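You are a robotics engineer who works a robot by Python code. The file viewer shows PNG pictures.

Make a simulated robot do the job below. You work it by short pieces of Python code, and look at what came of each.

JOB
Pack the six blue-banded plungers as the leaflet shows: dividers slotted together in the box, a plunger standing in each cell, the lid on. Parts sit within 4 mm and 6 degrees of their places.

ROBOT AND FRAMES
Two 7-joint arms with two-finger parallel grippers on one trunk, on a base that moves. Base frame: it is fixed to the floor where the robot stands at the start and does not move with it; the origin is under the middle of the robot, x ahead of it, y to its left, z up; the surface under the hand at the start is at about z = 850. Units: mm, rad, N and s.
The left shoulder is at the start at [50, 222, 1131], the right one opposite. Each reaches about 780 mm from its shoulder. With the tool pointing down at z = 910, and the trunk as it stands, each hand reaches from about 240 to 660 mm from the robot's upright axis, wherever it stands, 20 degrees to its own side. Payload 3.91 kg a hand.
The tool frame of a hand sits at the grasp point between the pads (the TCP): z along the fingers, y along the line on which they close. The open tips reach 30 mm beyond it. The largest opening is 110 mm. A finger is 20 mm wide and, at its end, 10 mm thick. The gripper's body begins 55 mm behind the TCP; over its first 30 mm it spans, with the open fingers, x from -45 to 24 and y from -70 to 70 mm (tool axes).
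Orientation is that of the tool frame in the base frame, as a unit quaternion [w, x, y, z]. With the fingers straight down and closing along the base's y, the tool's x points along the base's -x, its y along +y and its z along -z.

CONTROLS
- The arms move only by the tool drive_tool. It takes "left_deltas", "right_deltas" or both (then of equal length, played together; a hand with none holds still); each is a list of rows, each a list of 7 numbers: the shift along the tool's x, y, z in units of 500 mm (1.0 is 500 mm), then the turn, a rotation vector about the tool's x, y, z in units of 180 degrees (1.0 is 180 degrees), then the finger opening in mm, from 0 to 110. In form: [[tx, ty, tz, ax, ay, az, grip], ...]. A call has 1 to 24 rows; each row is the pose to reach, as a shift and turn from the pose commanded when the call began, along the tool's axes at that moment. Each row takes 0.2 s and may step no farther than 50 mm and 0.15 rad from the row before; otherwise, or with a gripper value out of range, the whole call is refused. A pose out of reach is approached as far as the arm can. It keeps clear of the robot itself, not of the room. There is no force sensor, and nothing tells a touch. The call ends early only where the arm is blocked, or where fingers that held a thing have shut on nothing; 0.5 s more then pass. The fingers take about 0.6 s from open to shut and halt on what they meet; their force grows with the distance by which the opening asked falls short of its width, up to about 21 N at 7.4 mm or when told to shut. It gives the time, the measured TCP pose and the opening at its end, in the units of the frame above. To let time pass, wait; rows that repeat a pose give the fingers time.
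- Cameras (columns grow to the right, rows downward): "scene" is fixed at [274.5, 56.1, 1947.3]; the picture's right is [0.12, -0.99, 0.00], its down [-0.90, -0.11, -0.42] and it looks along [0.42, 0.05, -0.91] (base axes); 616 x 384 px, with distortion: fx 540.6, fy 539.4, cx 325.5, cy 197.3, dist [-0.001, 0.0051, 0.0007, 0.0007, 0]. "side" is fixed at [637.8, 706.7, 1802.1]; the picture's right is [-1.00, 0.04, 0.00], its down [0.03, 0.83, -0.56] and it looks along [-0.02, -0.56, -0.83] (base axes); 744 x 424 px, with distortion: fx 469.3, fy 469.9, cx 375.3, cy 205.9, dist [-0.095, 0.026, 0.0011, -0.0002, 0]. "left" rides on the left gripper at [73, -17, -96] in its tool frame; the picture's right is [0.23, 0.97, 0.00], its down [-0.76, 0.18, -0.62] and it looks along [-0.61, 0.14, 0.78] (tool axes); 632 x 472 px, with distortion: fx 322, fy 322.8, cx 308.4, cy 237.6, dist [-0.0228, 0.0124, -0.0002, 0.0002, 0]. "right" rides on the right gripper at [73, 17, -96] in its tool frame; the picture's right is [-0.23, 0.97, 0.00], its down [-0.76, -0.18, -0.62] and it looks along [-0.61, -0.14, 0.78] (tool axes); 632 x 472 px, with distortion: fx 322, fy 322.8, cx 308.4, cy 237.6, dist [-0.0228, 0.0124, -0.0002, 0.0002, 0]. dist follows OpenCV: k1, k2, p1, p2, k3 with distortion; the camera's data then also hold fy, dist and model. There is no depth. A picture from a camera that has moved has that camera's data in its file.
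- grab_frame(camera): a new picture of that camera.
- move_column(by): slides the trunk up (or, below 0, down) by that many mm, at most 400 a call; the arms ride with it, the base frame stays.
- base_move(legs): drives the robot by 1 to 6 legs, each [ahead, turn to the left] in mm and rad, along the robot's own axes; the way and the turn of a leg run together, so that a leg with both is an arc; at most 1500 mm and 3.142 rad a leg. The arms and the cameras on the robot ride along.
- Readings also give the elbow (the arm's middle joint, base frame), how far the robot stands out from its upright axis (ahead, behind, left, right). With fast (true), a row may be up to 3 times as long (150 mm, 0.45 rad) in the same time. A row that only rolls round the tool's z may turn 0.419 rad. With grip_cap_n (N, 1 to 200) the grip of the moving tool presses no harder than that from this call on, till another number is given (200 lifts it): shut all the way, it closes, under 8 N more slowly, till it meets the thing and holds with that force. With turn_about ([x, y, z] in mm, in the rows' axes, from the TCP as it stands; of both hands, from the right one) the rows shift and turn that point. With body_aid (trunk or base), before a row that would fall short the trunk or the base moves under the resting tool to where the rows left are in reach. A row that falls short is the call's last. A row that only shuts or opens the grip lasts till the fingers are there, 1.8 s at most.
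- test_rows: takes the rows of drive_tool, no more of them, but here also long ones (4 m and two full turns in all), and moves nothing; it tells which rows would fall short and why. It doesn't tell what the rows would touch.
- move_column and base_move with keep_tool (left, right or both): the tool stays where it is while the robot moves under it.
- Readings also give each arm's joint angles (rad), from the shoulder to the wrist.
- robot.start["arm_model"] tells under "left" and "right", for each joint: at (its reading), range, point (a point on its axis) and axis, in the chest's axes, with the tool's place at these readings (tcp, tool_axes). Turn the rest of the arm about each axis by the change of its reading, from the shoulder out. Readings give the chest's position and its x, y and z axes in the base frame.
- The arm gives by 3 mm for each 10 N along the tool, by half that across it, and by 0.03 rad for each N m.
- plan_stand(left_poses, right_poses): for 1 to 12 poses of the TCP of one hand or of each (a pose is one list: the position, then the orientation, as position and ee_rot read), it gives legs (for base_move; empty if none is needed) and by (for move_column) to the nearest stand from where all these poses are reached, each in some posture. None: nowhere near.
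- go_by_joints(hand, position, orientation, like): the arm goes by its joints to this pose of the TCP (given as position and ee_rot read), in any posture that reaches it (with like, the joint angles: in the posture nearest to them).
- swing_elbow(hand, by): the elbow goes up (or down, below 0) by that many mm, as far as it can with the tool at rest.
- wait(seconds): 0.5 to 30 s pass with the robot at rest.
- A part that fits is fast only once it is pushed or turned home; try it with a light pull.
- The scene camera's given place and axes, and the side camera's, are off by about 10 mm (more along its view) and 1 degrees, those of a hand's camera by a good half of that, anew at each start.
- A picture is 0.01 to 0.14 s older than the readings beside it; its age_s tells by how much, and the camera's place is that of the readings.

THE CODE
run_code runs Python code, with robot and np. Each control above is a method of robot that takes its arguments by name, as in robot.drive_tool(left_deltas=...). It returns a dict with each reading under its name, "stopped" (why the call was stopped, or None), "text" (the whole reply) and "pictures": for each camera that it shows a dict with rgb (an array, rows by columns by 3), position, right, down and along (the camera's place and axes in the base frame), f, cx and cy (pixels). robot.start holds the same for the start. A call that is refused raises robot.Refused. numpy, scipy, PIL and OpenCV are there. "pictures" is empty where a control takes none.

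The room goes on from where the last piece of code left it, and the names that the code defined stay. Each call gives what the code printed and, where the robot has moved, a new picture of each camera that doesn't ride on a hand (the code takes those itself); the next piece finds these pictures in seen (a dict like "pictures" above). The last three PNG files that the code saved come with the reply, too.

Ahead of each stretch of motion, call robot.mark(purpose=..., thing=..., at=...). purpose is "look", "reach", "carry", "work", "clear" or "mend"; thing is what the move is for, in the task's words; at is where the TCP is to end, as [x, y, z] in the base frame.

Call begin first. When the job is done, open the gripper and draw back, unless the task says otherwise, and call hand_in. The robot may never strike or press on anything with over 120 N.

Request:
begin()

```text
The code runs in /workdir/runs/start0.
time: 0.0
left_position: [302.7, 158.4, 1219.8]
left_ee_rot: [-0.001, 0.0, 1.0, -0.001]
left_width: 109.9
left_joint angles: [2.204, 0.733, -1.321, 1.871, -0.857, 2.011, -1.772]
left_elbow: [237.3, 406.9, 1275.4]
right_position: [447.2, -133.7, 1092.1]
right_ee_rot: [-0.001, 0.001, 1.0, 0.0]
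right_width: 109.9
right_joint angles: [1.707, 0.56, -1.257, 1.621, -1.426, 1.946, -2.033]
right_elbow: [310.0, -361.6, 1173.1]
trunk travel left (down, up): [-373.0, 109.0]
robot x, y, heading: [0.2, -3.6, -0.001]
stands out: [491.0, 293.0, 472.0, 433.0]
chest position: [0.8, -0.3, 1131.7]
chest axes: [[1.0, 0.0, 0.0], [0.0, 1.0, 0.0], [0.0, 0.0, 1.0]]
at 0 s; pictures: scene, side
```

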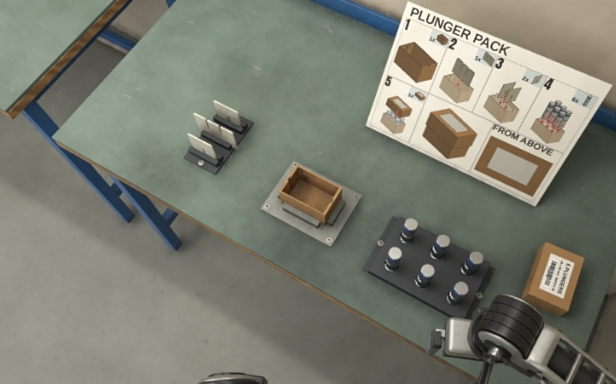

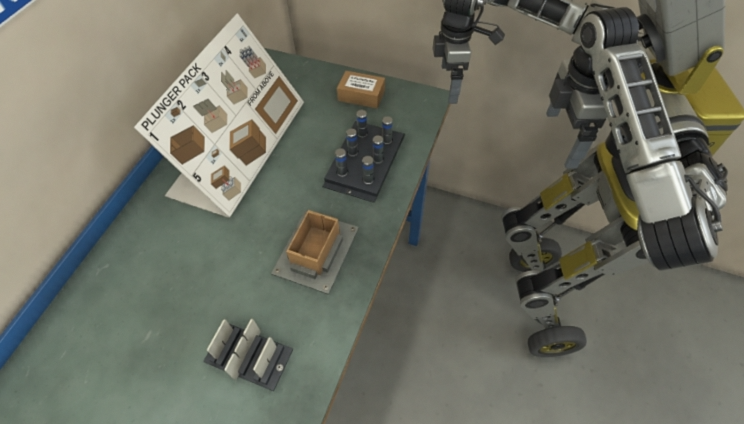

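```python
import cv2, json
from PIL import Image
s=robot.start
print(s.keys())
for k,v in s.items():
    if k not in('pictures',): print(k,v)
P=s['pictures']
for k in P: print(k,{a:b for a,b in P[k].items() if a!='rgb'})
def crop(p,box,sc,name):
    im=p['rgb'] if isinstance(p,dict) else p
    x0,y0,x1,y1=box
    c=cv2.resize(np.ascontiguousarray(im[y0:y1,x0:x1]),None,fx=sc,fy=sc,interpolation=cv2.INTER_CUBIC)
    Image.fromarray(c).save(name)
crop(P['scene'],(360,0,616,210),5,'a.png')
crop(P['side'],(125,5,310,225),5,'b.png')
```

```text
dict_keys(['stopped', 'text', 'time', 'left_position', 'left_ee_rot', 'left_width', 'left_joint angles', 'left_elbow', 'right_position', 'right_ee_rot', 'right_width', 'right_joint angles', 'right_elbow', 'trunk travel left (down, up)', 'robot x, y, heading', 'stands out', 'chest position', 'chest axes', 'pictures', 'arm_model'])
stopped None
text time: 0.0
left_position: [302.7, 158.4, 1219.8]
left_ee_rot: [-0.001, 0.0, 1.0, -0.001]
left_width: 109.9
left_joint angles: [2.204, 0.733, -1.321, 1.871, -0.857, 2.011, -1.772]
left_elbow: [237.3, 406.9, 1275.4]
right_position: [447.2, -133.7, 1092.1]
right_ee_rot: [-0.001, 0.001, 1.0, 0.0]
right_width: 109.9
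right_joint angles: [1.707, 0.56, -1.257, 1.621, -1.426, 1.946, -2.033]
right_elbow: [310.0, -361.6, 1173.1]
trunk travel left (down, up): [-373.0, 109.0]
robot x, y, heading: [0.2, -3.6, -0.001]
stands out: [491.0, 293.0, 472.0, 433.0]
chest position: [0.8, -0.3, 1131.7]
chest axes: [[1.0, 0.0, 0.0], [0.0, 1.0, 0.0], [0.0, 0.0, 1.0]]
time 0.0
left_position [302.7, 158.4, 1219.8]
left_ee_rot [-0.001, 0.0, 1.0, -0.001]
left_width 109.9
left_joint angles [2.204, 0.733, -1.321, 1.871, -0.857, 2.011, -1.772]
left_elbow [237.3, 406.9, 1275.4]
right_position [447.2, -133.7, 1092.1]
right_ee_rot [-0.001, 0.001, 1.0, 0.0]
right_width 109.9
right_joint angles [1.707, 0.56, -1.257, 1.621, -1.426, 1.946, -2.033]
right_elbow [310.0, -361.6, 1173.1]
trunk travel left (down, up) [-373.0, 109.0]
robot x, y, heading [0.2, -3.6, -0.001]
stands out [491.0, 293.0, 472.0, 433.0]
chest position [0.8, -0.3, 1131.7]
chest axes [[1.0, 0.0, 0.0], [0.0, 1.0, 0.0], [0.0, 0.0, 1.0]]
arm_model {'left': {'at': [2.20383, 0.73251, -1.32052, 1.87117, -0.85626, 2.00992, -1.77168], 'range': [[-1.15192, 2.96706], [-0.40143, 2.56563], [-2.56563, 2.56563], [0.03491, 2.51327], [-2.86234, 2.86234], [-2.00713, 2.00713], [-3.00197, 3.00197]], 'point': [[50.0, 157.8, 0.0], [50.0, 222.2, 0.0], [103.5, 281.9, 39.3], [235.9, 406.9, 142.5], [266.3, 333.7, 193.7], [301.9, 160.2, 277.3], [301.9, 160.1, 222.3]], 'axis': [[0.0, -1.0, 0.0], [-0.5915, 0.0, 0.8063], [-0.5994, -0.6688, -0.4398], [0.7066, -0.1841, -0.6832], [-0.1817, 0.8859, -0.4267], [0.9796, 0.2009, -0.0001], [-0.0002, 0.0017, 1.0]], 'slides': [False, False, False, False, False, False, False], 'tcp': [302.0, 159.9, 87.3], 'tool_axes': [[-1.0, -0.0013, -0.0002], [-0.0013, 1.0, -0.0017], [0.0002, -0.0017, -1.0]]}, 'right': {'at': [1.70693, 0.55973, -1.25734,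 1.62193, -1.42611, 1.94691, -2.03244], 'range': [[-1.15192, 2.96706], [-0.40143, 2.56563], [-2.56563, 2.56563], [0.03491, 2.51327], [-2.86234, 2.86234], [-2.00713, 2.00713], [-3.00197, 3.00197]], 'point': [[50.0, -157.8, 0.0], [50.0, -222.2, 0.0], [125.0, -269.6, 10.3], [309.0, -364.1, 41.7], [364.5, -297.2, 78.3], [445.8, -134.3, 150.3], [445.8, -134.2, 95.3]], 'axis': [[0.0, -1.0, 0.0], [0.1357, 0.0, -0.9908], [0.8395, -0.531, 0.115], [-0.2913, -0.2613, 0.9203], [0.4151, 0.8322, 0.3677], [-0.8949, 0.4464, 0.0001], [0.0001, 0.0005, -1.0]], 'slides': [False, False, False, False, False, False, False], 'tcp': [445.8, -134.2, -39.7], 'tool_axes': [[-1.0, 0.001, -0.0001], [0.001, 1.0, 0.0005], [0.0001, 0.0005, -1.0]]}}
scene {'position': array([ 274.5,   56.1, 1947.3]), 'right': array([ 0.1229, -0.9924,  0.    ]), 'down': array([-0.8994, -0.1114, -0.4227]), 'along': array([ 0.4195,  0.0519, -0.9063]), 'f': 540.6, 'cx': 325.5, 'cy': 197.3, 'fy': 539.4, 'dist': array([-0.001 ,  0.0051,  0.0007,  0.0007,  0.    ]), 'model': 'radial', 'age_s': 0.129}
right {'position': array([ 371.3, -116.1, 1187.1]), 'right': array([2.285e-01, 9.735e-01, 7.000e-04]), 'down': array([ 0.7618, -0.1793,  0.6226]), 'along': array([ 0.6062, -0.1418, -0.7826]), 'f': 322.0, 'cx': 308.4, 'cy': 237.6, 'fy': 322.8, 'dist': array([-0.0228,  0.0124, -0.0002,  0.0002,  0.    ]), 'model': 'radial', 'age_s': 0.14}
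left {'position': array([ 228.8,  142.7, 1314.5]), 'right': array([-0.2294,  0.9733, -0.0016]), 'down': array([0.761 , 0.1804, 0.6231]), 'along': array([ 0.6068,  0.1417, -0.7821]), 'f': 322.0, 'cx': 308.4, 'cy': 237.6, 'fy': 322.8, 'dist': array([-0.0228,  0.0124, -0.0002,  0.0002,  0.    ]), 'model': 'radial', 'age_s': 0.121}
side {'position': array([ 637.8,  706.7, 1802.1]), 'right': array([-0.9993,  0.0381,  0.    ]), 'down': array([ 0.0316,  0.8292, -0.558 ]), 'along': array([-0.0213, -0.5576, -0.8298]), 'f': 469.3, 'cx': 375.3, 'cy': 205.9, 'fy': 469.9, 'dist': array([-0.095 ,  0.026 ,  0.0011, -0.0002,  0.    ]), 'model': 'radial', 'age_s': 0.108}
at 0 s; pictures: a.png, b.png
```

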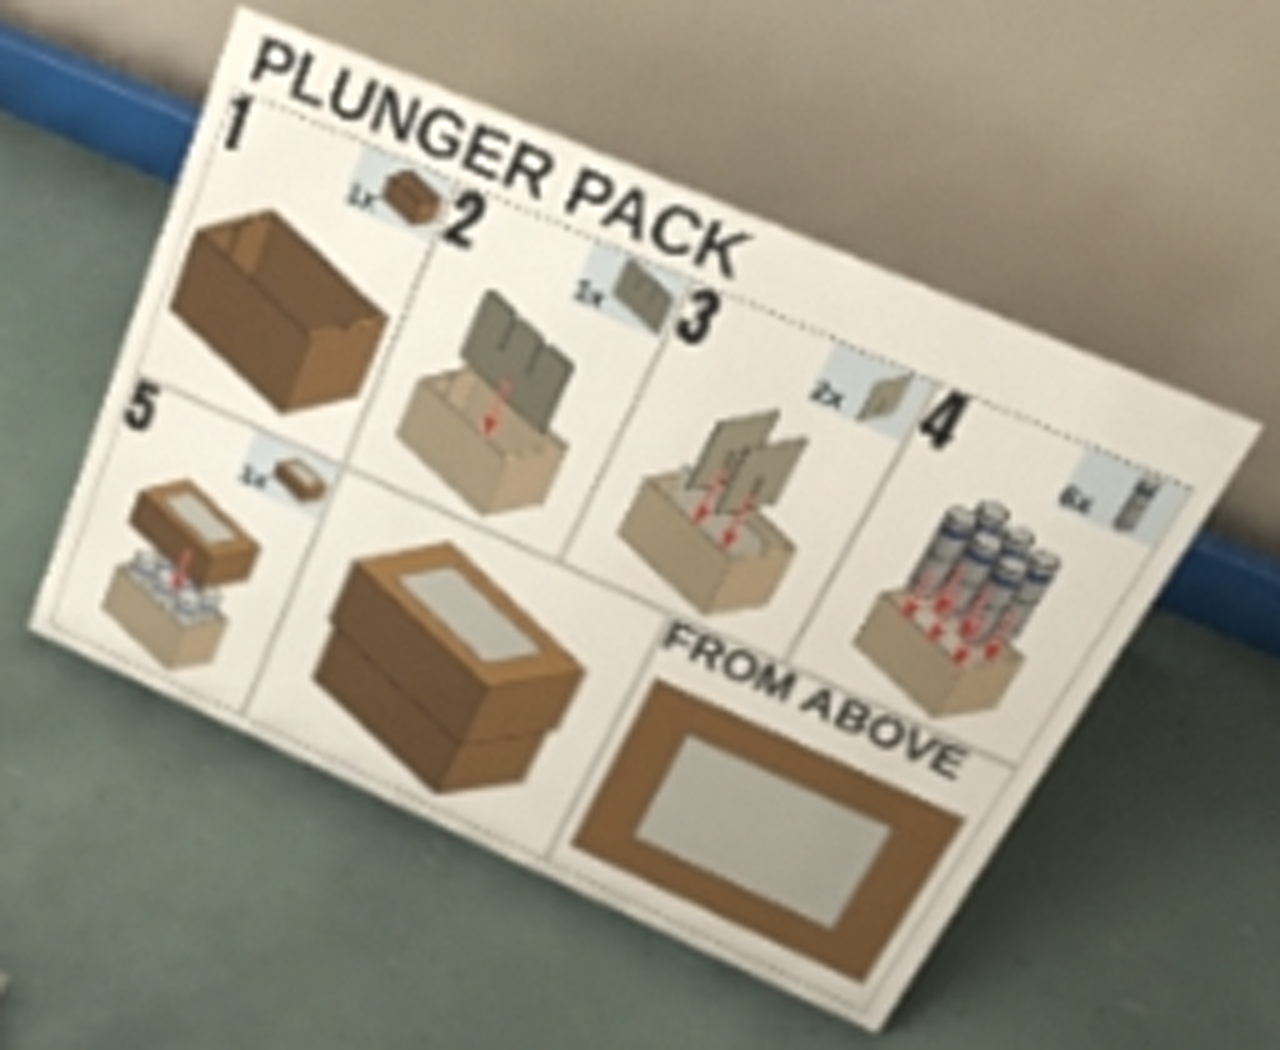

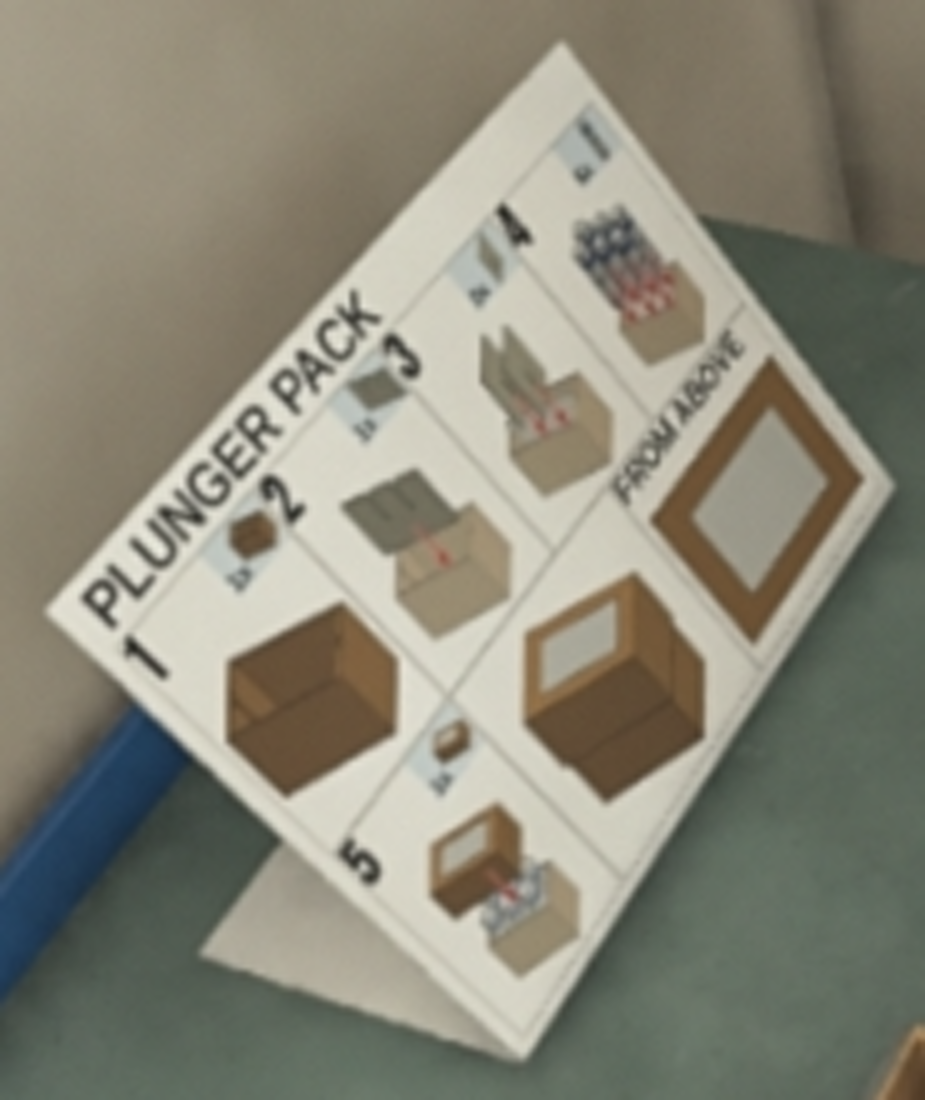

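```python
def gf(cam):
    r=robot.grab_frame(camera=cam); return r['pictures'][cam]
def avg(cam,n=6):
    ps=[gf(cam) for i in range(n)]
    p=dict(ps[-1]); p['rgb']=np.clip(np.mean([q['rgb'].astype(float) for q in ps],0)+.5,0,255).astype(np.uint8); return p
S0=avg('scene'); D0=avg('side'); L0=avg('left'); R0=avg('right')
crop(S0,(170,85,380,255),6,'a.png')
crop(D0,(190,195,380,400),6,'b.png')
Image.fromarray(np.hstack([L0['rgb'],R0['rgb']])).save('c.png')
```

```text
at 0 s; pictures: a.png, b.png, c.png
```

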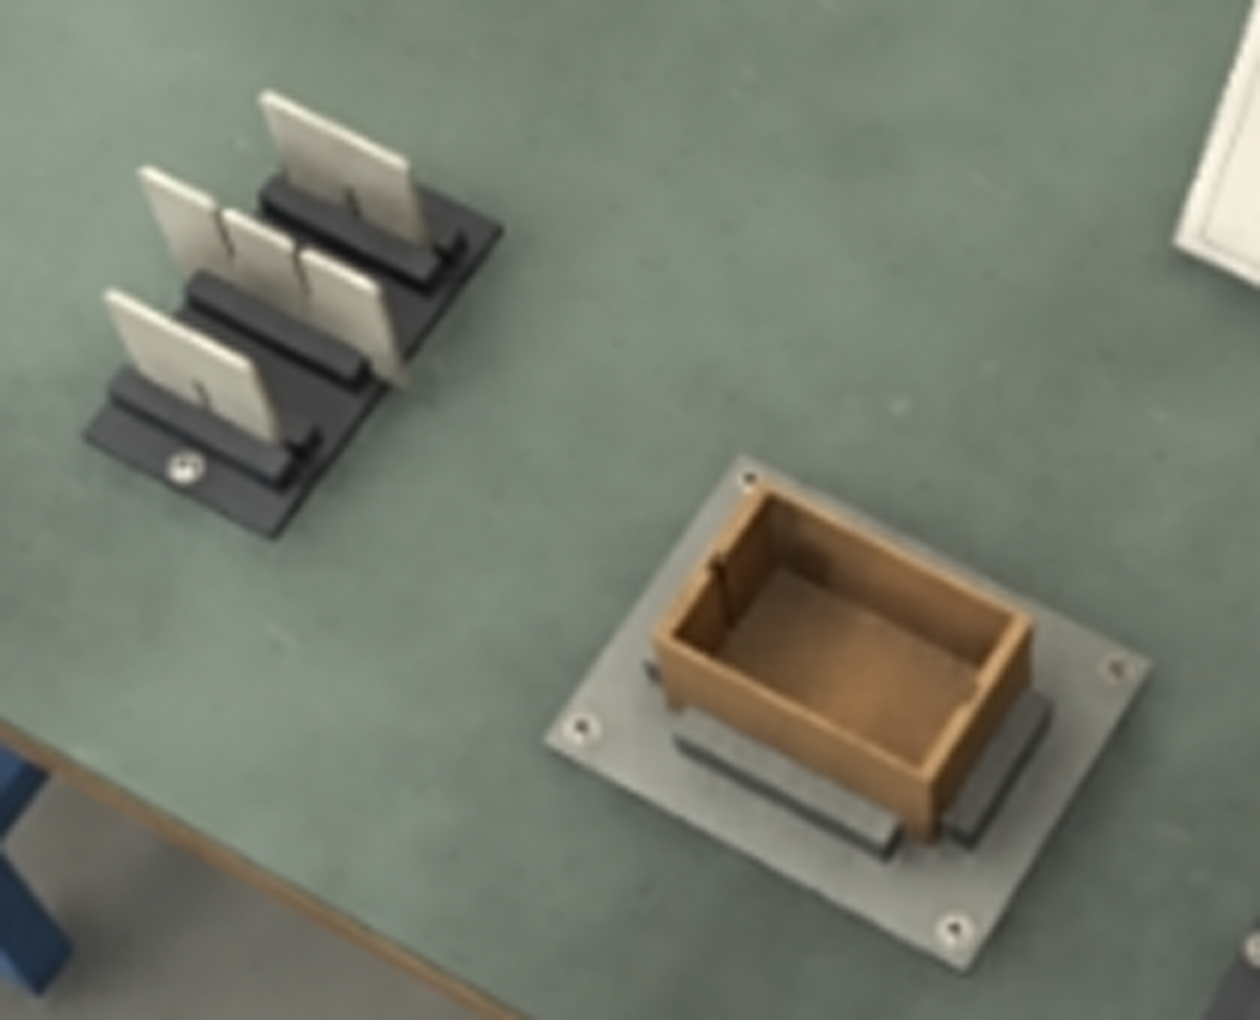

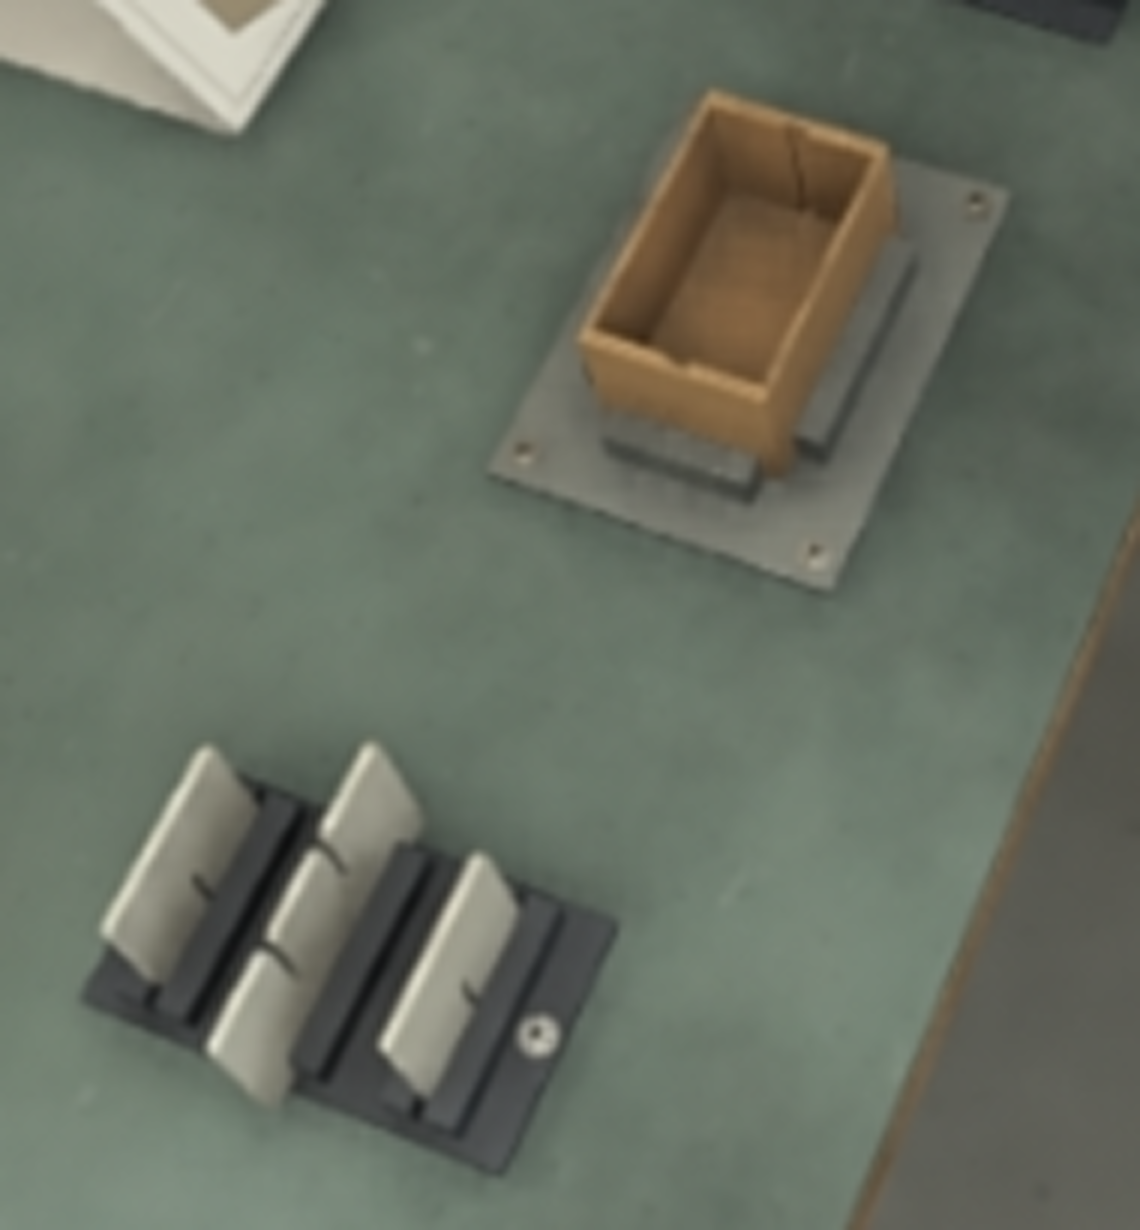

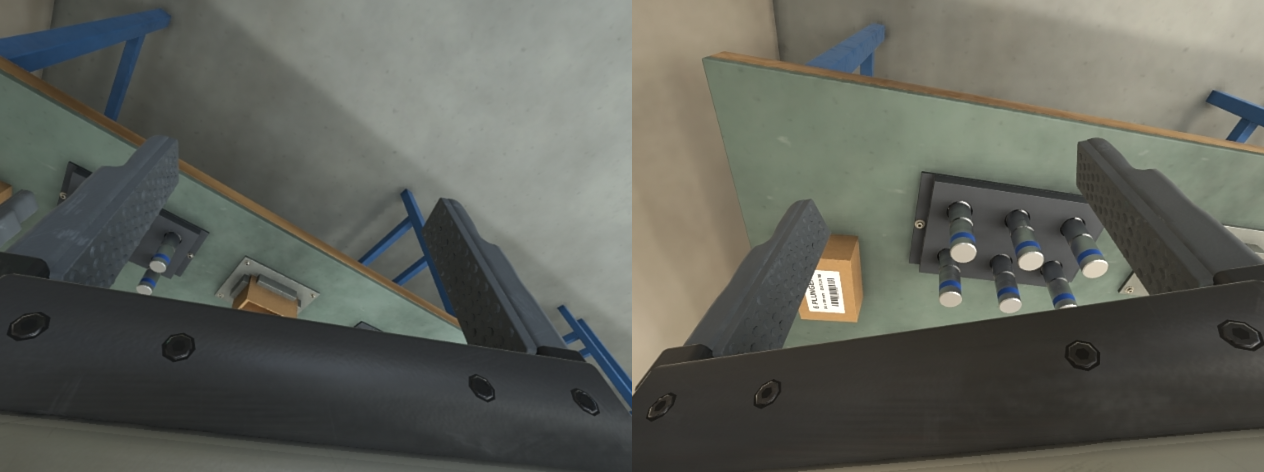

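```python
crop(S0,(355,200,605,330),5,'a.png')
crop(D0,(310,60,420,210),8,'b.png')
crop(R0,(140,150,520,340),3.4,'c.png')
```

```text
at 0 s; pictures: a.png, b.png, c.png
```

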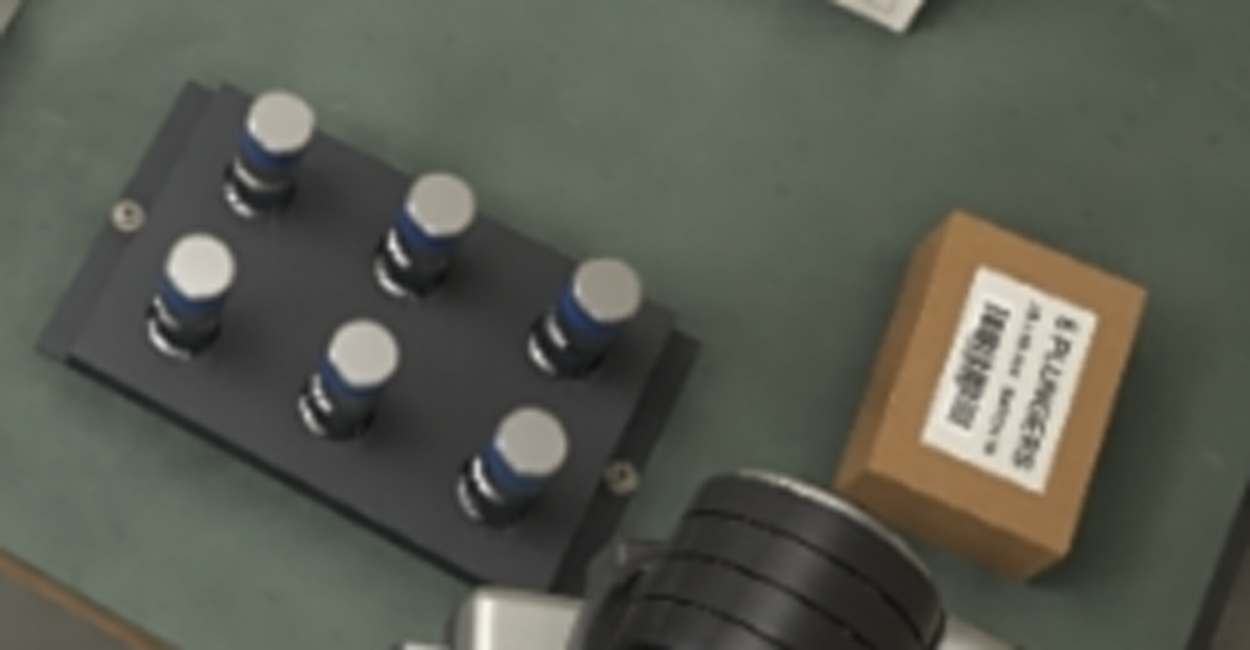

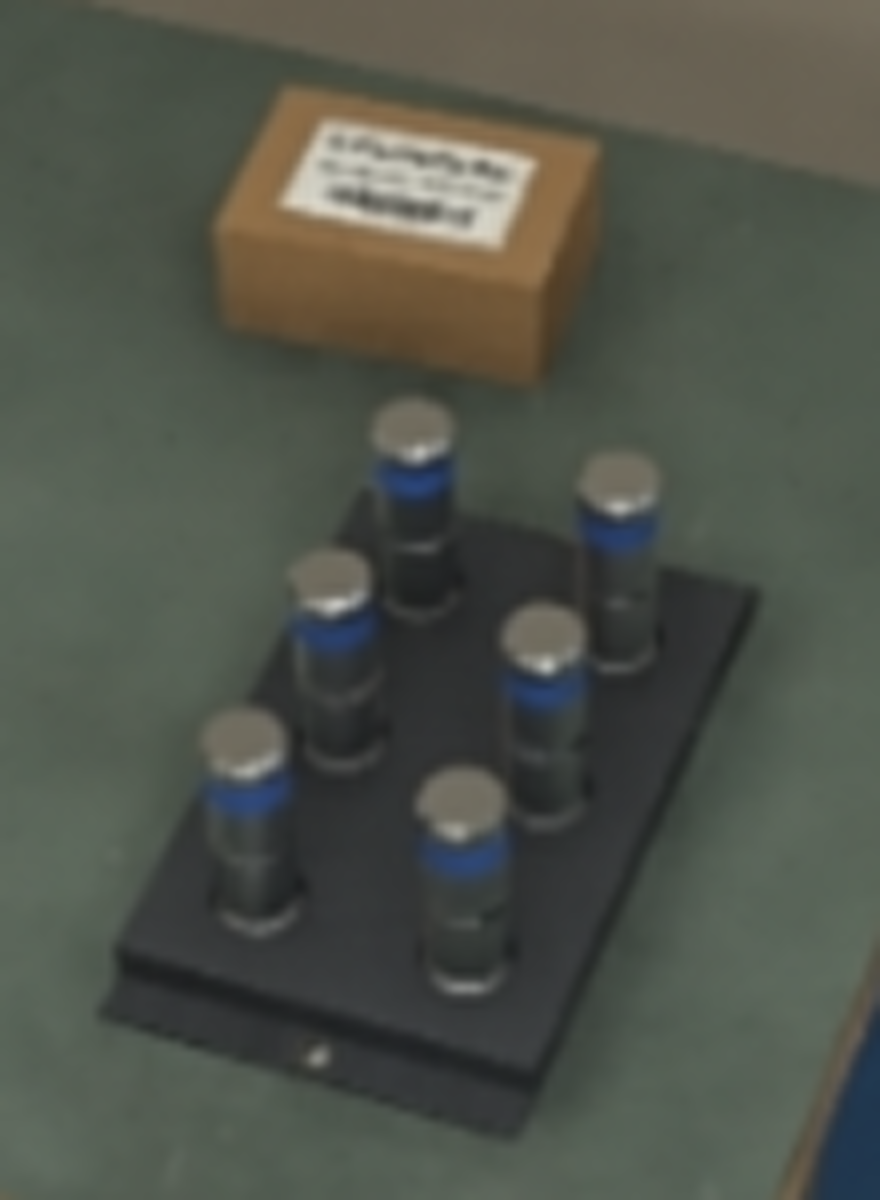

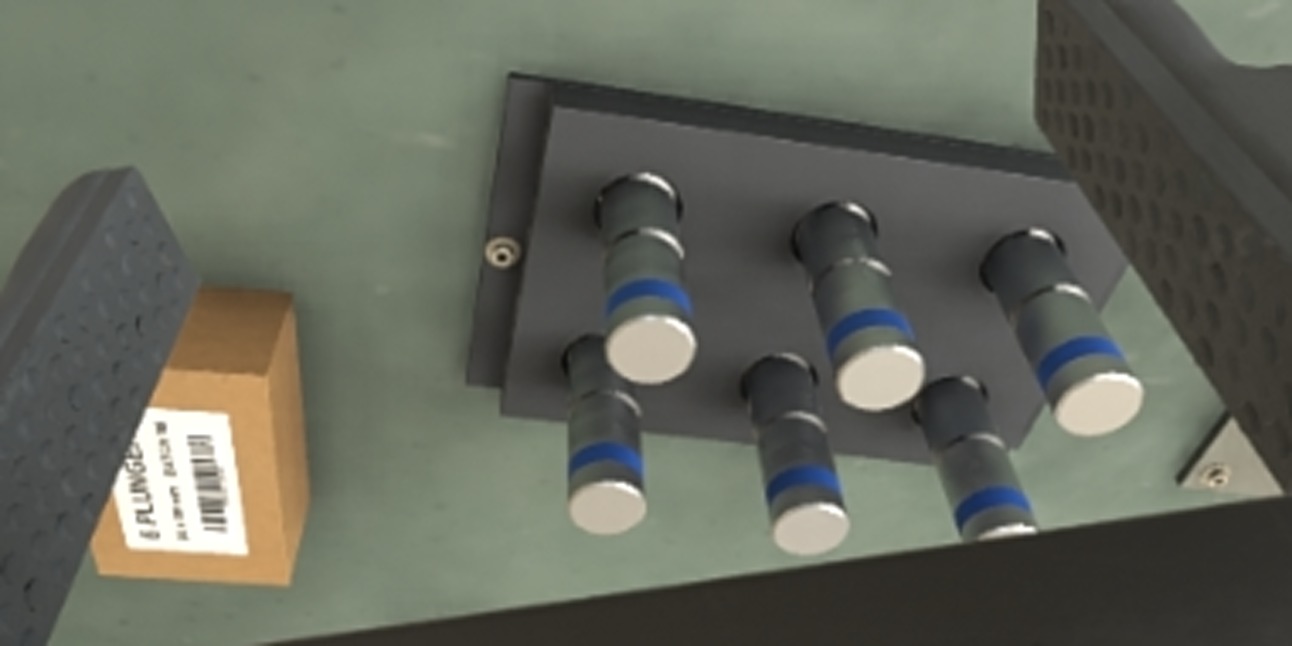

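```python
from scipy.spatial.transform import Rotation as Rot
from scipy.optimize import least_squares
np.set_printoptions(precision=2,suppress=True,linewidth=160)
def Kd(p): return np.array([[p['f'],0,p['cx']],[0,p['fy'],p['cy']],[0,0,1.]]),np.array(p['dist'],float)
def camR(p):
    M=np.array([p['right'],p['down'],p['along']],float).T
    u,_,vt=np.linalg.svd(M); return u@vt
def proj(p,X,R=None,C=None):
    R=camR(p) if R is None else R; C=np.array(p['position']) if C is None else C
    X=np.asarray(X,float); Y=(X-C)@R
    x=Y[...,0]/Y[...,2]; y=Y[...,1]/Y[...,2]
    k1,k2,p1,p2,k3=p['dist']; r2=x*x+y*y; d=1+k1*r2+k2*r2*r2+k3*r2**3
    xd=x*d+2*p1*x*y+p2*(r2+2*x*x); yd=y*d+p1*(r2+2*y*y)+2*p2*x*y
    return np.stack([p['f']*xd+p['cx'],p['fy']*yd+p['cy']],-1)
def ray(p,uv):
    K,d=Kd(p); n=cv2.undistortPoints(np.array(uv,float).reshape(1,1,2),K,d).ravel()
    v=camR(p)@np.array([n[0],n[1],1]); return np.array(p['position'],float),v/np.linalg.norm(v)
def onz(p,uv,z):
    c,v=ray(p,uv); return c+v*(z-c[2])/v[2]
def tri(obs):
    A=np.zeros((3,3));b=np.zeros(3);rs=[ray(p,uv) for p,uv in obs]
    for c,v in rs:
        M=np.eye(3)-np.outer(v,v);A+=M;b+=M@c
    X=np.linalg.solve(A,b)
    return X,[np.linalg.norm(np.cross(X-c,v)) for c,v in rs]
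def unc(d,x0,y0,sc): return {k:(x0+(v[0]+.5)/sc-.5,y0+(v[1]+.5)/sc-.5) for k,v in d.items()}
oS=unc(dict(sFL=(750,479),sFR=(1117,668),sNL=(581,727),sNR=(955,929),rs=(185,466),bFL=(765,483),bFR=(1032,620),bNR=(930,786),bNL=(656,637),
 dFL=(267,95),dFR=(405,162),dML=(145,171),dMR=(377,285),dNL=(110,294),dNR=(250,366),cNL=(545,741),cNR=(968,968),cFL=(742,455),rNL=(82,434),rNR=(273,537)),170,85,6)
oS.update(unc(dict(pFL=(281,121),pFM=(441,204),pFR=(607,290),pNL=(201,266),pNM=(363,353),pNR=(531,441),tL=(128,215),tR=(621,477),lFL=(957,209),lFR=(1147,291),lNR=(1068,551),lNL=(869,467)),355,200,5))
oS.update(unc(dict(fTL=(240,6),fTR=(1264,425),fBR=(880,1032),fBL=(29,628)),360,0,5))
oD=unc(dict(sFL=(523,452),sNL=(815,553),sNR=(976,203),rs=(538,1034),bFL=(583,340),bNL=(768,400),bNR=(886,146),bFR=(712,92),dFL=(106,930),dFR=(207,747),dML=(213,1050),dMR=(371,744),dNL=(385,1047),dNR=(479,855),cNL=(833,589),cNR=(1010,190),cFL=(489,470),rNL=(502,1173),rNR=(620,921)),190,195,6)
oD.update(unc(dict(pFL=(245,740),pFM=(331,579),pFR=(412,428),pNL=(462,800),pNM=(544,635),pNR=(620,481),tL=(316,1055),lFL=(215,225),lFR=(285,87),lNR=(601,142),lNL=(545,288)),310,60,8))
oD.update(unc(dict(fTL=(45,610),fTR=(563,40),fBR=(895,485),fBL=(525,1060)),125,5,5))
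oR=unc(dict(pNR=(651,349),pNM=(880,377),pNL=(1098,404),pFR=(607,506),pFM=(810,528),tR=(503,253),sNR=(1215,475),lNL=(267,374),lFL=(290,585),lFR=(99,573),cNR=(1179,485)),140,150,3.4)
for k in oS:
    o=[(S0,oS[k])]
    if k in oD:o.append((D0,oD[k]))
    if len(o)>1: print(k,*tri(o)[0].round(1),np.round(tri(o)[1],1), tri(o+[(R0,oR[k])]) if k in oR else '')
crop(L0,(50,150,400,340),3.6,'a.png')
```

```text
sFL 859.8 208.7 819.5 [12.8 12.8] 
sNL 745.0 256.7 822.7 [12.8 12.8] 
sNR 681.6 105.8 824.2 [12. 12.] (array([694.43,  93.88, 871.77]), [np.float64(18.654203282759386), np.float64(47.79167386080024), np.float64(63.79071850558892)])
rs 839.5 432.6 816.8 [13.4 13.4] 
bFL 826.8 194.5 881.4 [12. 12.] 
bFR 781.4 89.2 886.1 [10.9 10.9] 
bNR 712.4 117.7 886.6 [10.3 10.3] 
bNL 756.7 224.3 886.1 [12.3 12.3] 
dFL 973.1 413.7 883.7 [12.3 12.3] 
dFR 945.5 352.4 888.8 [12.3 12.3] 
dML 932.2 453.9 883.6 [12.6 12.6] 
dMR 889.0 352.6 888.9 [12.6 12.6] 
dNL 875.3 454.5 884.7 [12.5 12.5] 
dNR 848.2 393.0 889.7 [12.2 12.2] 
cNL 738.6 270.0 819.6 [13.2 13.2] 
cNR 667.6 99.4 822.7 [12. 12.] (array([682.31,  84.38, 876.09]), [np.float64(22.71457207960314), np.float64(53.443049554293495), np.float64(73.41504949973259)])
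cFL 873.2 213.9 814.6 [12.4 12.4] 
rNL 850.2 478.2 812.9 [14. 14.] 
rNR 813.7 392.3 814.2 [13.7 13.7] 
pFL 704.6 -62.1 913.2 [10.3 10.3] 
pFM 676.9 -128.8 912.8 [9.8 9.8] (array([ 672.81, -112.09,  939.13]), [np.float64(16.316663015477516), np.float64(12.233695522957307), np.float64(9.241165273032816)])
pFR 649.0 -196.2 911.9 [9.3 9.3] (array([ 646.5 , -178.  ,  937.66]), [np.float64(15.965035817780928), np.float64(11.887749517369787), np.float64(9.840270457489652)])
pNL 637.6 -33.7 914.5 [9.9 9.9] (array([633.94, -19.71, 940.7 ]), [np.float64(16.300544257594453), np.float64(12.13148500116492), np.float64(8.637447880163807)])
pNM 609.5 -99.8 914.8 [9.6 9.6] (array([607.2 , -84.53, 939.93]), [np.float64(15.875078228428668), np.float64(11.75310147521631), np.float64(8.849030163841647)])
pNR 581.8 -166.2 914.9 [9.6 9.6] (array([ 581.12, -150.14,  938.2 ]), [np.float64(15.437681727260475), np.float64(11.58175476486653), np.float64(9.240986350768015)])
tL 688.7 -7.5 821.8 [12.2 12.2] 
lFL 720.4 -354.7 863.1 [10.7 10.7] (array([ 717.33, -332.8 ,  890.05]), [np.float64(16.275998135513518), np.float64(14.02210379968902), np.float64(10.943424305794142)])
lFR 694.4 -432.8 861.1 [10.3 10.3] (array([ 692.81, -410.95,  887.05]), [np.float64(14.652106239277725), np.float64(14.395381760261825), np.float64(10.91544225504426)])
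lNR 576.8 -390.3 866.4 [10.7 10.7] 
lNL 601.3 -312.3 866.5 [11.1 11.1] (array([ 602.  , -294.58,  888.34]), [np.float64(15.340866661908024), np.float64(13.596191852219626), np.float64(10.560765368377325)])
fTL 1139.3 -7.7 1085.6 [9.2 9.2] 
fTR 968.4 -411.1 1088.0 [10.3 10.3] 
fBR 823.9 -353.3 814.5 [12. 12.] 
fBL 992.9 52.1 813.6 [12.5 12.5]
at 0 s; pictures: a.png
```

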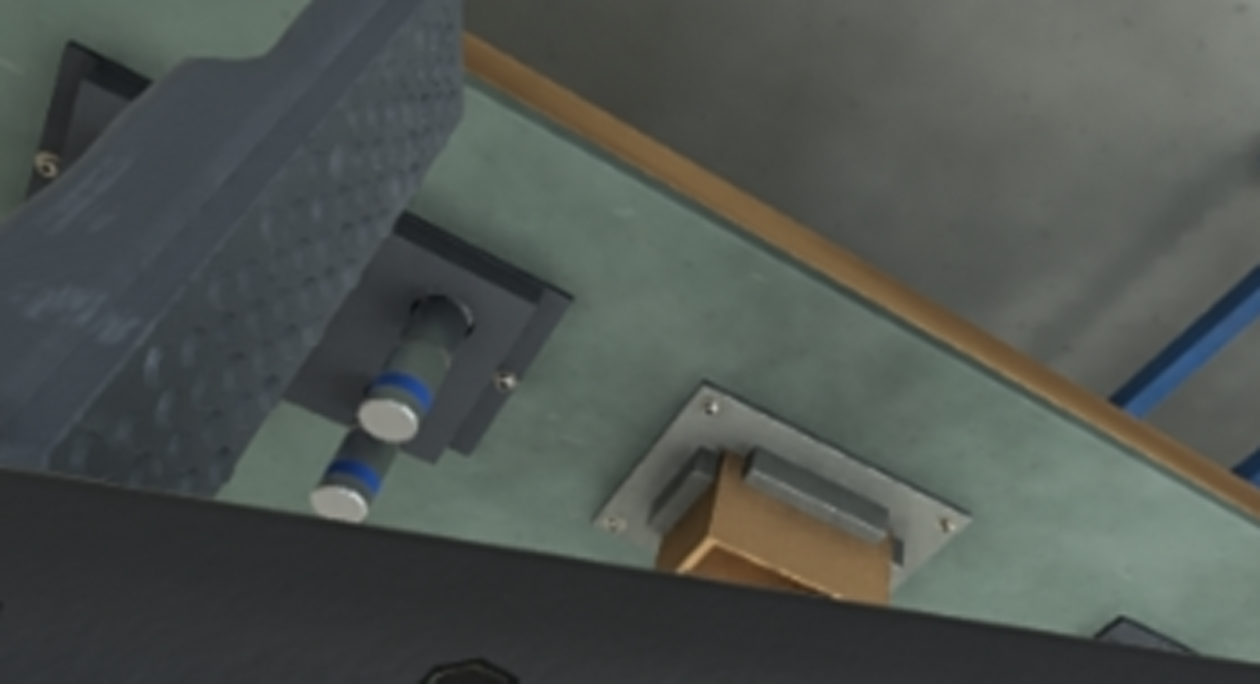

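```python
oR['sFR']=oR.pop('sNR'); oR['cFR']=oR.pop('cNR')
oS.update(unc(dict(cFR=(1151,663)),170,85,6))
oL=unc(dict(sNR=(712,405),sNL=(947,524),sFR=(615,523),tL=(506,381),tR=(47,165),pNL=(388,419),pFL=(339,503),cNR=(705,385),cNL=(971,519),bNR=(712,541),rNR=(1121,619),cFR=(593,523)),50,150,3.6)
views=[('scene',S0,oS),('side',D0,oD),('left',L0,oL),('right',R0,oR)]
def corr(p,c):
    R=camR(p); q=dict(p); q['position']=np.array(p['position'])+R@c[:3]
    R2=R@Rot.from_rotvec(c[3:]).as_matrix(); q['right'],q['down'],q['along']=R2.T; return q
def BA0(views,levels):
    cams=['scene','side','left','right']
    names=sorted({k for _,_,o in views for k in o if sum(k in oo for _,_,oo in views)>1})
    X0=np.array([tri([(p,o[k]) for _,p,o in views if k in o])[0] for k in names]); ix={k:i for i,k in enumerate(names)}
    sig=np.array([[7,7,14,.012,.012,.012]]*2+[[4,4,6,.007,.007,.007]]*2)
    def f(x):
        c=x[:24].reshape(4,6)*sig;X=x[24:].reshape(-1,3);r=[x[:24]]
        for cn,p,o in views:
            ks=[k for k in o if k in ix]
            r.append(((proj(corr(p,c[cams.index(cn)]),X[[ix[k] for k in ks]])-np.array([o[k] for k in ks]))/0.4).ravel())
        for g in levels:
            z=X[[ix[k] for k in g if k in ix],2]; r.append((z-z.mean())/0.3)
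        return np.concatenate(r)
    s=least_squares(f,np.r_[np.zeros(24),X0.ravel()],loss='soft_l1',f_scale=2)
    c=s.x[:24].reshape(4,6)*sig
    print('rms',np.sqrt(np.mean(s.fun**2)))
    return dict(zip(cams,c)),dict(zip(names,s.x[24:].reshape(-1,3)))
levels=[['sFL','sFR','sNL','sNR'],['cFL','cFR','cNL','cNR'],['bFL','bFR','bNL','bNR'],['pFL','pFM','pFR','pNL','pNM','pNR'],['lFL','lFR','lNL','lNR'],['dFL','dFR','dNL','dNR'],['dML','dMR'],['fTL','fTR'],['fBL','fBR'],['tL','tR','rs']]
CC,PT=BA0(views,levels)
for k in CC: print(k,CC[k][:3],np.degrees(CC[k][3:]))
d=PT['pFL']+PT['pNL']-PT['pFR']-PT['pNR']; th=np.arctan2(d[1],d[0])-np.pi/2; print(np.degrees(th))
d=PT['sFL']+PT['sNL']-PT['sFR']-PT['sNR']; th=np.arctan2(d[1],d[0])-np.pi/2; print(np.degrees(th))
RT=Rot.from_euler('z',th).as_matrix()
for k in PT: print(k,PT[k],PT[k]@RT)
Sc=corr(S0,CC['scene']);Dc=corr(D0,CC['side'])
for uv in [(54,138),(170,204),(420,343)]: print(onz(Sc,uv,850)@RT)
```

```text
rms 0.47806484899744933
scene [-2.31 -4.13  1.  ] [-0.21 -1.08  0.01]
side [-0.22 -0.12  5.38] [ 0.5  -0.32  0.64]
left [-0.27  0.21 -0.98] [-0.39 -0.23 -0.29]
right [-0.57 -1.2  -0.36] [-0.02  0.07  0.1 ]
-22.685545224207
-22.941140424573874
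bFL [814.72 209.96 922.44] [668.44 510.92 922.44]
bFR [772.14 107.39 922.51] [669.21 399.86 922.51]
bNL [748.61 237.92 922.5 ] [596.66 510.9  922.5 ]
bNR [706.63 135.4  922.63] [597.97 400.13 922.63]
cFL [859.37 228.86 858.2 ] [702.19 545.72 858.2 ]
cFR [790.59  64.1  858.15] [703.07 367.19 858.15]
cNL [731.49 282.09 858.25] [563.68 544.9  858.25]
cNR [663.14 116.86 858.23] [565.14 366.1  858.23]
dFL [953.   421.17 929.87] [713.45 759.33 929.87]
dFR [928.45 361.98 929.95] [713.92 695.25 929.95]
dML [914.19 459.7  929.41] [662.7  779.68 929.41]
dMR [874.57 362.24 929.46] [664.2  674.48 929.46]
dNL [860.26 460.3  929.82] [612.8  759.21 929.82]
dNR [835.7  401.09 929.9 ] [613.26 695.11 929.9 ]
fBL [972.93  73.94 859.11] [867.15 447.33 859.11]
fBR [ 810.59 -315.3   859.08] [869.38  25.59 859.08]
fTL [1112.82   15.51 1119.54] [1018.76  448.05 1119.54]
fTR [ 949.05 -372.94 1119.59] [1019.35   26.48 1119.59]
lFL [ 712.23 -318.8   902.19] [780.15 -15.97 902.19]
lFR [ 686.49 -392.98  902.18] [785.37 -94.32 902.18]
lNL [ 598.53 -280.35  902.18] [660.46 -24.88 902.18]
lNR [ 574.94 -355.58  902.2 ] [ 668.07 -103.35  902.2 ]
pFL [698.25 -39.97 945.81] [658.6  235.36 945.81]
pFM [ 671.4  -104.45  945.82] [659.01 165.51 945.82]
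pFR [ 644.27 -168.96  945.84] [659.17  95.53 945.84]
pNL [633.83 -13.02 945.9 ] [588.77 235.07 945.9 ]
pNM [606.8  -77.37 945.84] [588.96 165.27 945.84]
pNR [ 580.02 -141.87  945.84] [589.44  95.43 945.84]
rNL [836.77 483.08 859.22] [582.29 771.03 859.22]
rNR [802.6  400.38 857.61] [583.06 681.56 857.61]
rs [827.14 439.21 861.08] [590.52 726.87 861.08]
sFL [847.36 223.41 860.23] [693.26 536.03 860.23]
sFR [785.23  77.42 860.16] [692.94 377.36 860.16]
sNL [737.69 269.02 860.22] [574.49 535.29 860.22]
sNR [676.16 122.82 860.13] [574.8  376.67 860.13]
tL [682.74  14.02 861.01] [623.27 279.04 861.01]
tR [ 595.46 -195.17  861.08] [624.44  52.37 861.08]
[ 472.54 1076.17  850.  ]
[473.18 729.34 850.  ]
[480.14 112.27 850.  ]
at 0 s; pictures: none, as the robot has not moved
```

```python
for c in ['left','right']:
    for i in range(3):
        r=robot.grab_frame(camera=c); p=r['pictures'][c]; print(c,repr(p['position']),p['right'].tolist(),p['along'].tolist(),p['age_s'])
print(r.keys(), r['text'])
AM=s['arm_model']
def fk(h,q):
    m=AM[h];R=np.eye(3);t=np.zeros(3);pts=[]
    for i in range(7):
        a=np.array(m['axis'][i]);a/=np.linalg.norm(a);p=np.array(m['point'][i])
        pts.append(R@p+t)
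        Ri=Rot.from_rotvec(a*(q[i]-m['at'][i])).as_matrix(); t=R@(p-Ri@p)+t; R=R@Ri
    return R@np.array(m['tcp'])+t,R@np.array(m['tool_axes']).T,pts
RD=np.diag([-1.,1,-1])
def Rz(a): return Rot.from_euler('z',a).as_matrix()
def ik(h,p,R,q0):
    m=AM[h];lo,hi=np.array(m['range']).T
    def f(q):
        t,Rr,_=fk(h,q); return np.r_[t-p,200*Rot.from_matrix(Rr@R.T).as_rotvec(),1.0*(q-q0)]
    r=least_squares(f,np.clip(q0,lo+1e-3,hi-1e-3),bounds=(lo,hi)); return r.x,np.linalg.norm(r.fun[:6])
def quat(R):
    x,y,z,w=Rot.from_matrix(R).as_quat(); return [w,x,y,z]
def qR(q): return Rot.from_quat([q[1],q[2],q[3],q[0]]).as_matrix()
su,sv=200,350
for h,L in [('left',[(663,727,1020,90),(663,727,935,90),(633,455,1020,90),(633,455,935,90),(713,727,935,90),(633,475,1020,0),(633,475,935,0)]),('right',[(589,235,1030,-45),(589,235,950,-45),(650,490,1040,-45),(650,490,950,-45),(659,95,950,-45),(723,-60,990,4),(723,-60,900,4),(633,455,1020,-90),(633,455,940,-90)])]:
    q=np.array(AM[h]['at'])
    for u,v,z,yw in L:
        q,e=ik(h,np.array([u-su,v-sv,z-1131.]),Rz(np.radians(yw))@RD,q); print(h,(u,v,z,yw),q,round(e,1),fk(h,q)[2][3])
for uv,y in [((505,235),-130),((520,300),130)]:
    c,v=ray(Dc,uv); print(c+v*(y-c[1])/v[1])
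print(onz(Dc,(557,343),100),onz(Dc,(535,255),100))
crop(D0,(400,0,744,380),3,'a.png')
```

```text
left array([ 228.8,  142.7, 1314.5]) [-0.2294, 0.9733, -0.0016] [0.6068, 0.1417, -0.7821] 0.121
left array([ 228.8,  142.7, 1314.5]) [-0.2294, 0.9733, -0.0016] [0.6068, 0.1417, -0.7821] 0.121
left array([ 228.8,  142.7, 1314.5]) [-0.2294, 0.9733, -0.0016] [0.6068, 0.1417, -0.7821] 0.121
right array([ 371.3, -116.1, 1187.1]) [0.2285, 0.9735, 0.0007] [0.6062, -0.1418, -0.7826] 0.14
right array([ 371.3, -116.1, 1187.1]) [0.2285, 0.9735, 0.0007] [0.6062, -0.1418, -0.7826] 0.14
right array([ 371.3, -116.1, 1187.1]) [0.2285, 0.9735, 0.0007] [0.6062, -0.1418, -0.7826] 0.14
dict_keys(['stopped', 'text', 'taken', 'pictures']) taken
left (663, 727, 1020, 90) [ 1.86  1.11 -1.71  1.54 -1.45  1.7  -1.14] 0.0 [195.78 479.29  40.39]
left (663, 727, 935, 90) [ 1.71  1.13 -1.77  1.58 -1.51  1.49 -1.13] 0.0 [195.08 482.35  15.82]
left (633, 455, 1020, 90) [ 1.86  0.56 -1.68  1.74 -1.32  1.57 -0.4 ] 0.0 [302.79 362.6   73.26]
left (633, 455, 935, 90) [ 1.72  0.56 -1.78  1.78 -1.47  1.42 -0.37] 0.0 [310.54 363.25  34.69]
left (713, 727, 935, 90) [ 1.7   0.96 -1.8   1.31 -1.47  1.47 -1.23] 0.0 [236.09 454.46  20.14]
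left (633, 475, 1020, 0) [ 1.82  0.62 -1.63  1.77 -1.36  1.62 -2.  ] 0.0 [296.4  378.8   61.16]
left (633, 475, 935, 0) [ 1.67  0.63 -1.72  1.8  -1.51  1.47 -1.98] 0.0 [301.73 380.57  23.08]
right (589, 235, 1030, -45) [ 1.62  0.63 -1.33  1.93 -1.43  1.81 -1.03] 0.0 [ 301.98 -380.79   17.59]
right (589, 235, 950, -45) [ 1.48  0.65 -1.43  1.98 -1.61  1.68 -1.04] 0.0 [ 297.6  -387.19  -20.62]
right (650, 490, 1040, -45) [ 1.71 -0.31 -1.39  0.86 -1.56  1.77 -1.17] 0.0 [ 324.55 -113.88   42.94]
right (650, 490, 950, -45) [ 1.55 -0.27 -1.49  0.94 -1.64  1.63 -1.14] 0.0 [ 331.09 -122.62   -5.33]
right (659, 95, 950, -45) [ 1.51  0.92 -1.46  1.73 -1.6   1.64 -1.55] 0.0 [ 244.96 -447.68  -10.14]
right (723, -60, 990, 4) [ 1.6   0.95 -1.45  1.16 -1.61  1.71 -2.99] 0.0 [ 240.17 -451.79    8.88]
right (723, -60, 900, 4) [ 1.44  0.95 -1.49  1.17 -1.63  1.51 -2.99] 0.0 [ 238.   -452.54  -23.61]
right (633, 455, 1020, -90) [ 1.73 -0.12 -1.5   1.17 -1.45  1.67 -0.26] 0.0 [ 339.18 -166.11   46.72]
right (633, 455, 940, -90) [ 1.59 -0.11 -1.6   1.21 -1.54  1.55 -0.25] 0.0 [ 343.49 -169.39    5.66]
[ 153.1  -130.    362.52]
[161.29 130.   390.37]
[-40.42 189.39 100.  ] [ -41.61 -180.81  100.  ]
at 0 s; pictures: a.png
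```

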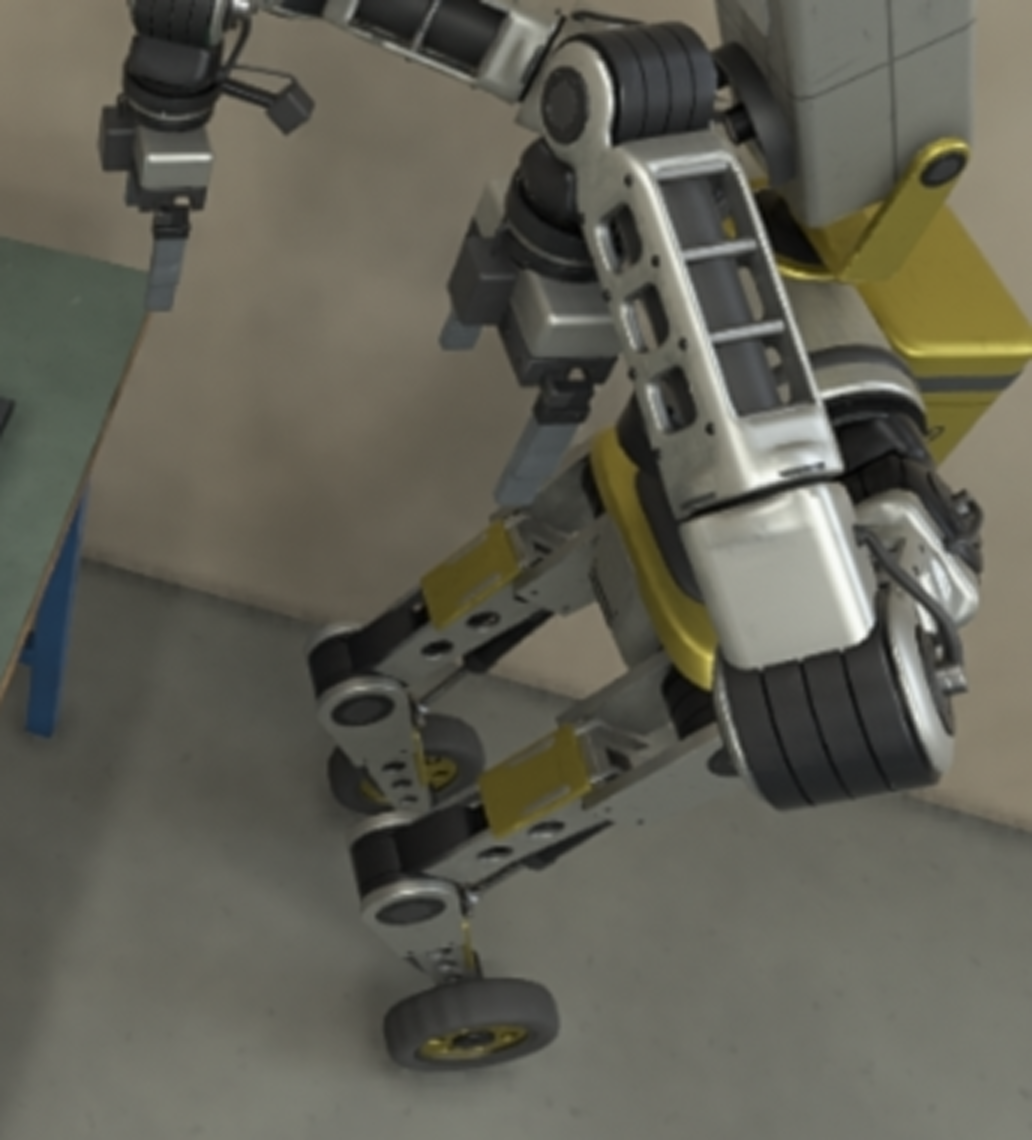

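```python
goal=RT@np.array([215,390,0.])
def sim(legs,x=np.zeros(3)):
    x=x.copy()
    for d,a in legs:
        ch=d*np.sinc(a/2/np.pi); x[:2]+=ch*np.array([np.cos(x[2]+a/2),np.sin(x[2]+a/2)]); x[2]+=a
    return x
mk=lambda p:[[70,p[0]],[p[1],0],[90,th-p[0]]]
so=least_squares(lambda p:sim(mk(p))[:2]-goal[:2],[.7,300]); legs=[[float(a),float(b)] for a,b in mk(so.x)]; print(legs,goal)
robot.mark(purpose="reach",thing="dividers on the bench",at=(goal+RT@np.array([302,159,1219.])).tolist())
r=robot.base_move(legs=legs); print(r['text'])
last=r
L1=gf('left');R1=gf('right')
print(L1['position'],R1['position'])
crop(L1,(0,0,632,472),2,'a.png');crop(R1,(0,0,632,472),2,'b.png')
```

```text
[[70.0, 0.8396897733993445], [307.97813248321717, 0.0], [90.0, -1.2400882079705284]] [350.01 275.35   0.  ]
time: 7.4
left_position: [685.6, 306.8, 1218.9]
left_ee_rot: [0.0, 0.199, 0.98, -0.001]
left_width: 109.9
left_joint angles: [2.203, 0.733, -1.318, 1.873, -0.855, 2.012, -1.77]
left_elbow: [721.3, 556.7, 1273.9]
right_position: [703.1, -21.0, 1091.3]
right_ee_rot: [0.0, 0.2, 0.98, 0.001]
right_width: 109.9
right_joint angles: [1.707, 0.559, -1.257, 1.621, -1.426, 1.946, -2.032]
right_elbow: [487.5, -181.7, 1171.8]
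trunk travel left (down, up): [-373.0, 109.0]
robot x, y, heading: [346.4, 278.7, -0.402]
stands out: [491.0, 293.0, 473.0, 433.0]
chest position: [344.9, 276.1, 1131.6]
chest axes: [[0.9202, -0.3913, 0.0001], [0.3913, 0.9202, -0.0003], [0.0, 0.0003, 1.0]]
[ 610.5  318.9 1314.2] [ 641.8   22.  1186. ]
at 7 s; pictures: scene, side, a.png, b.png
```

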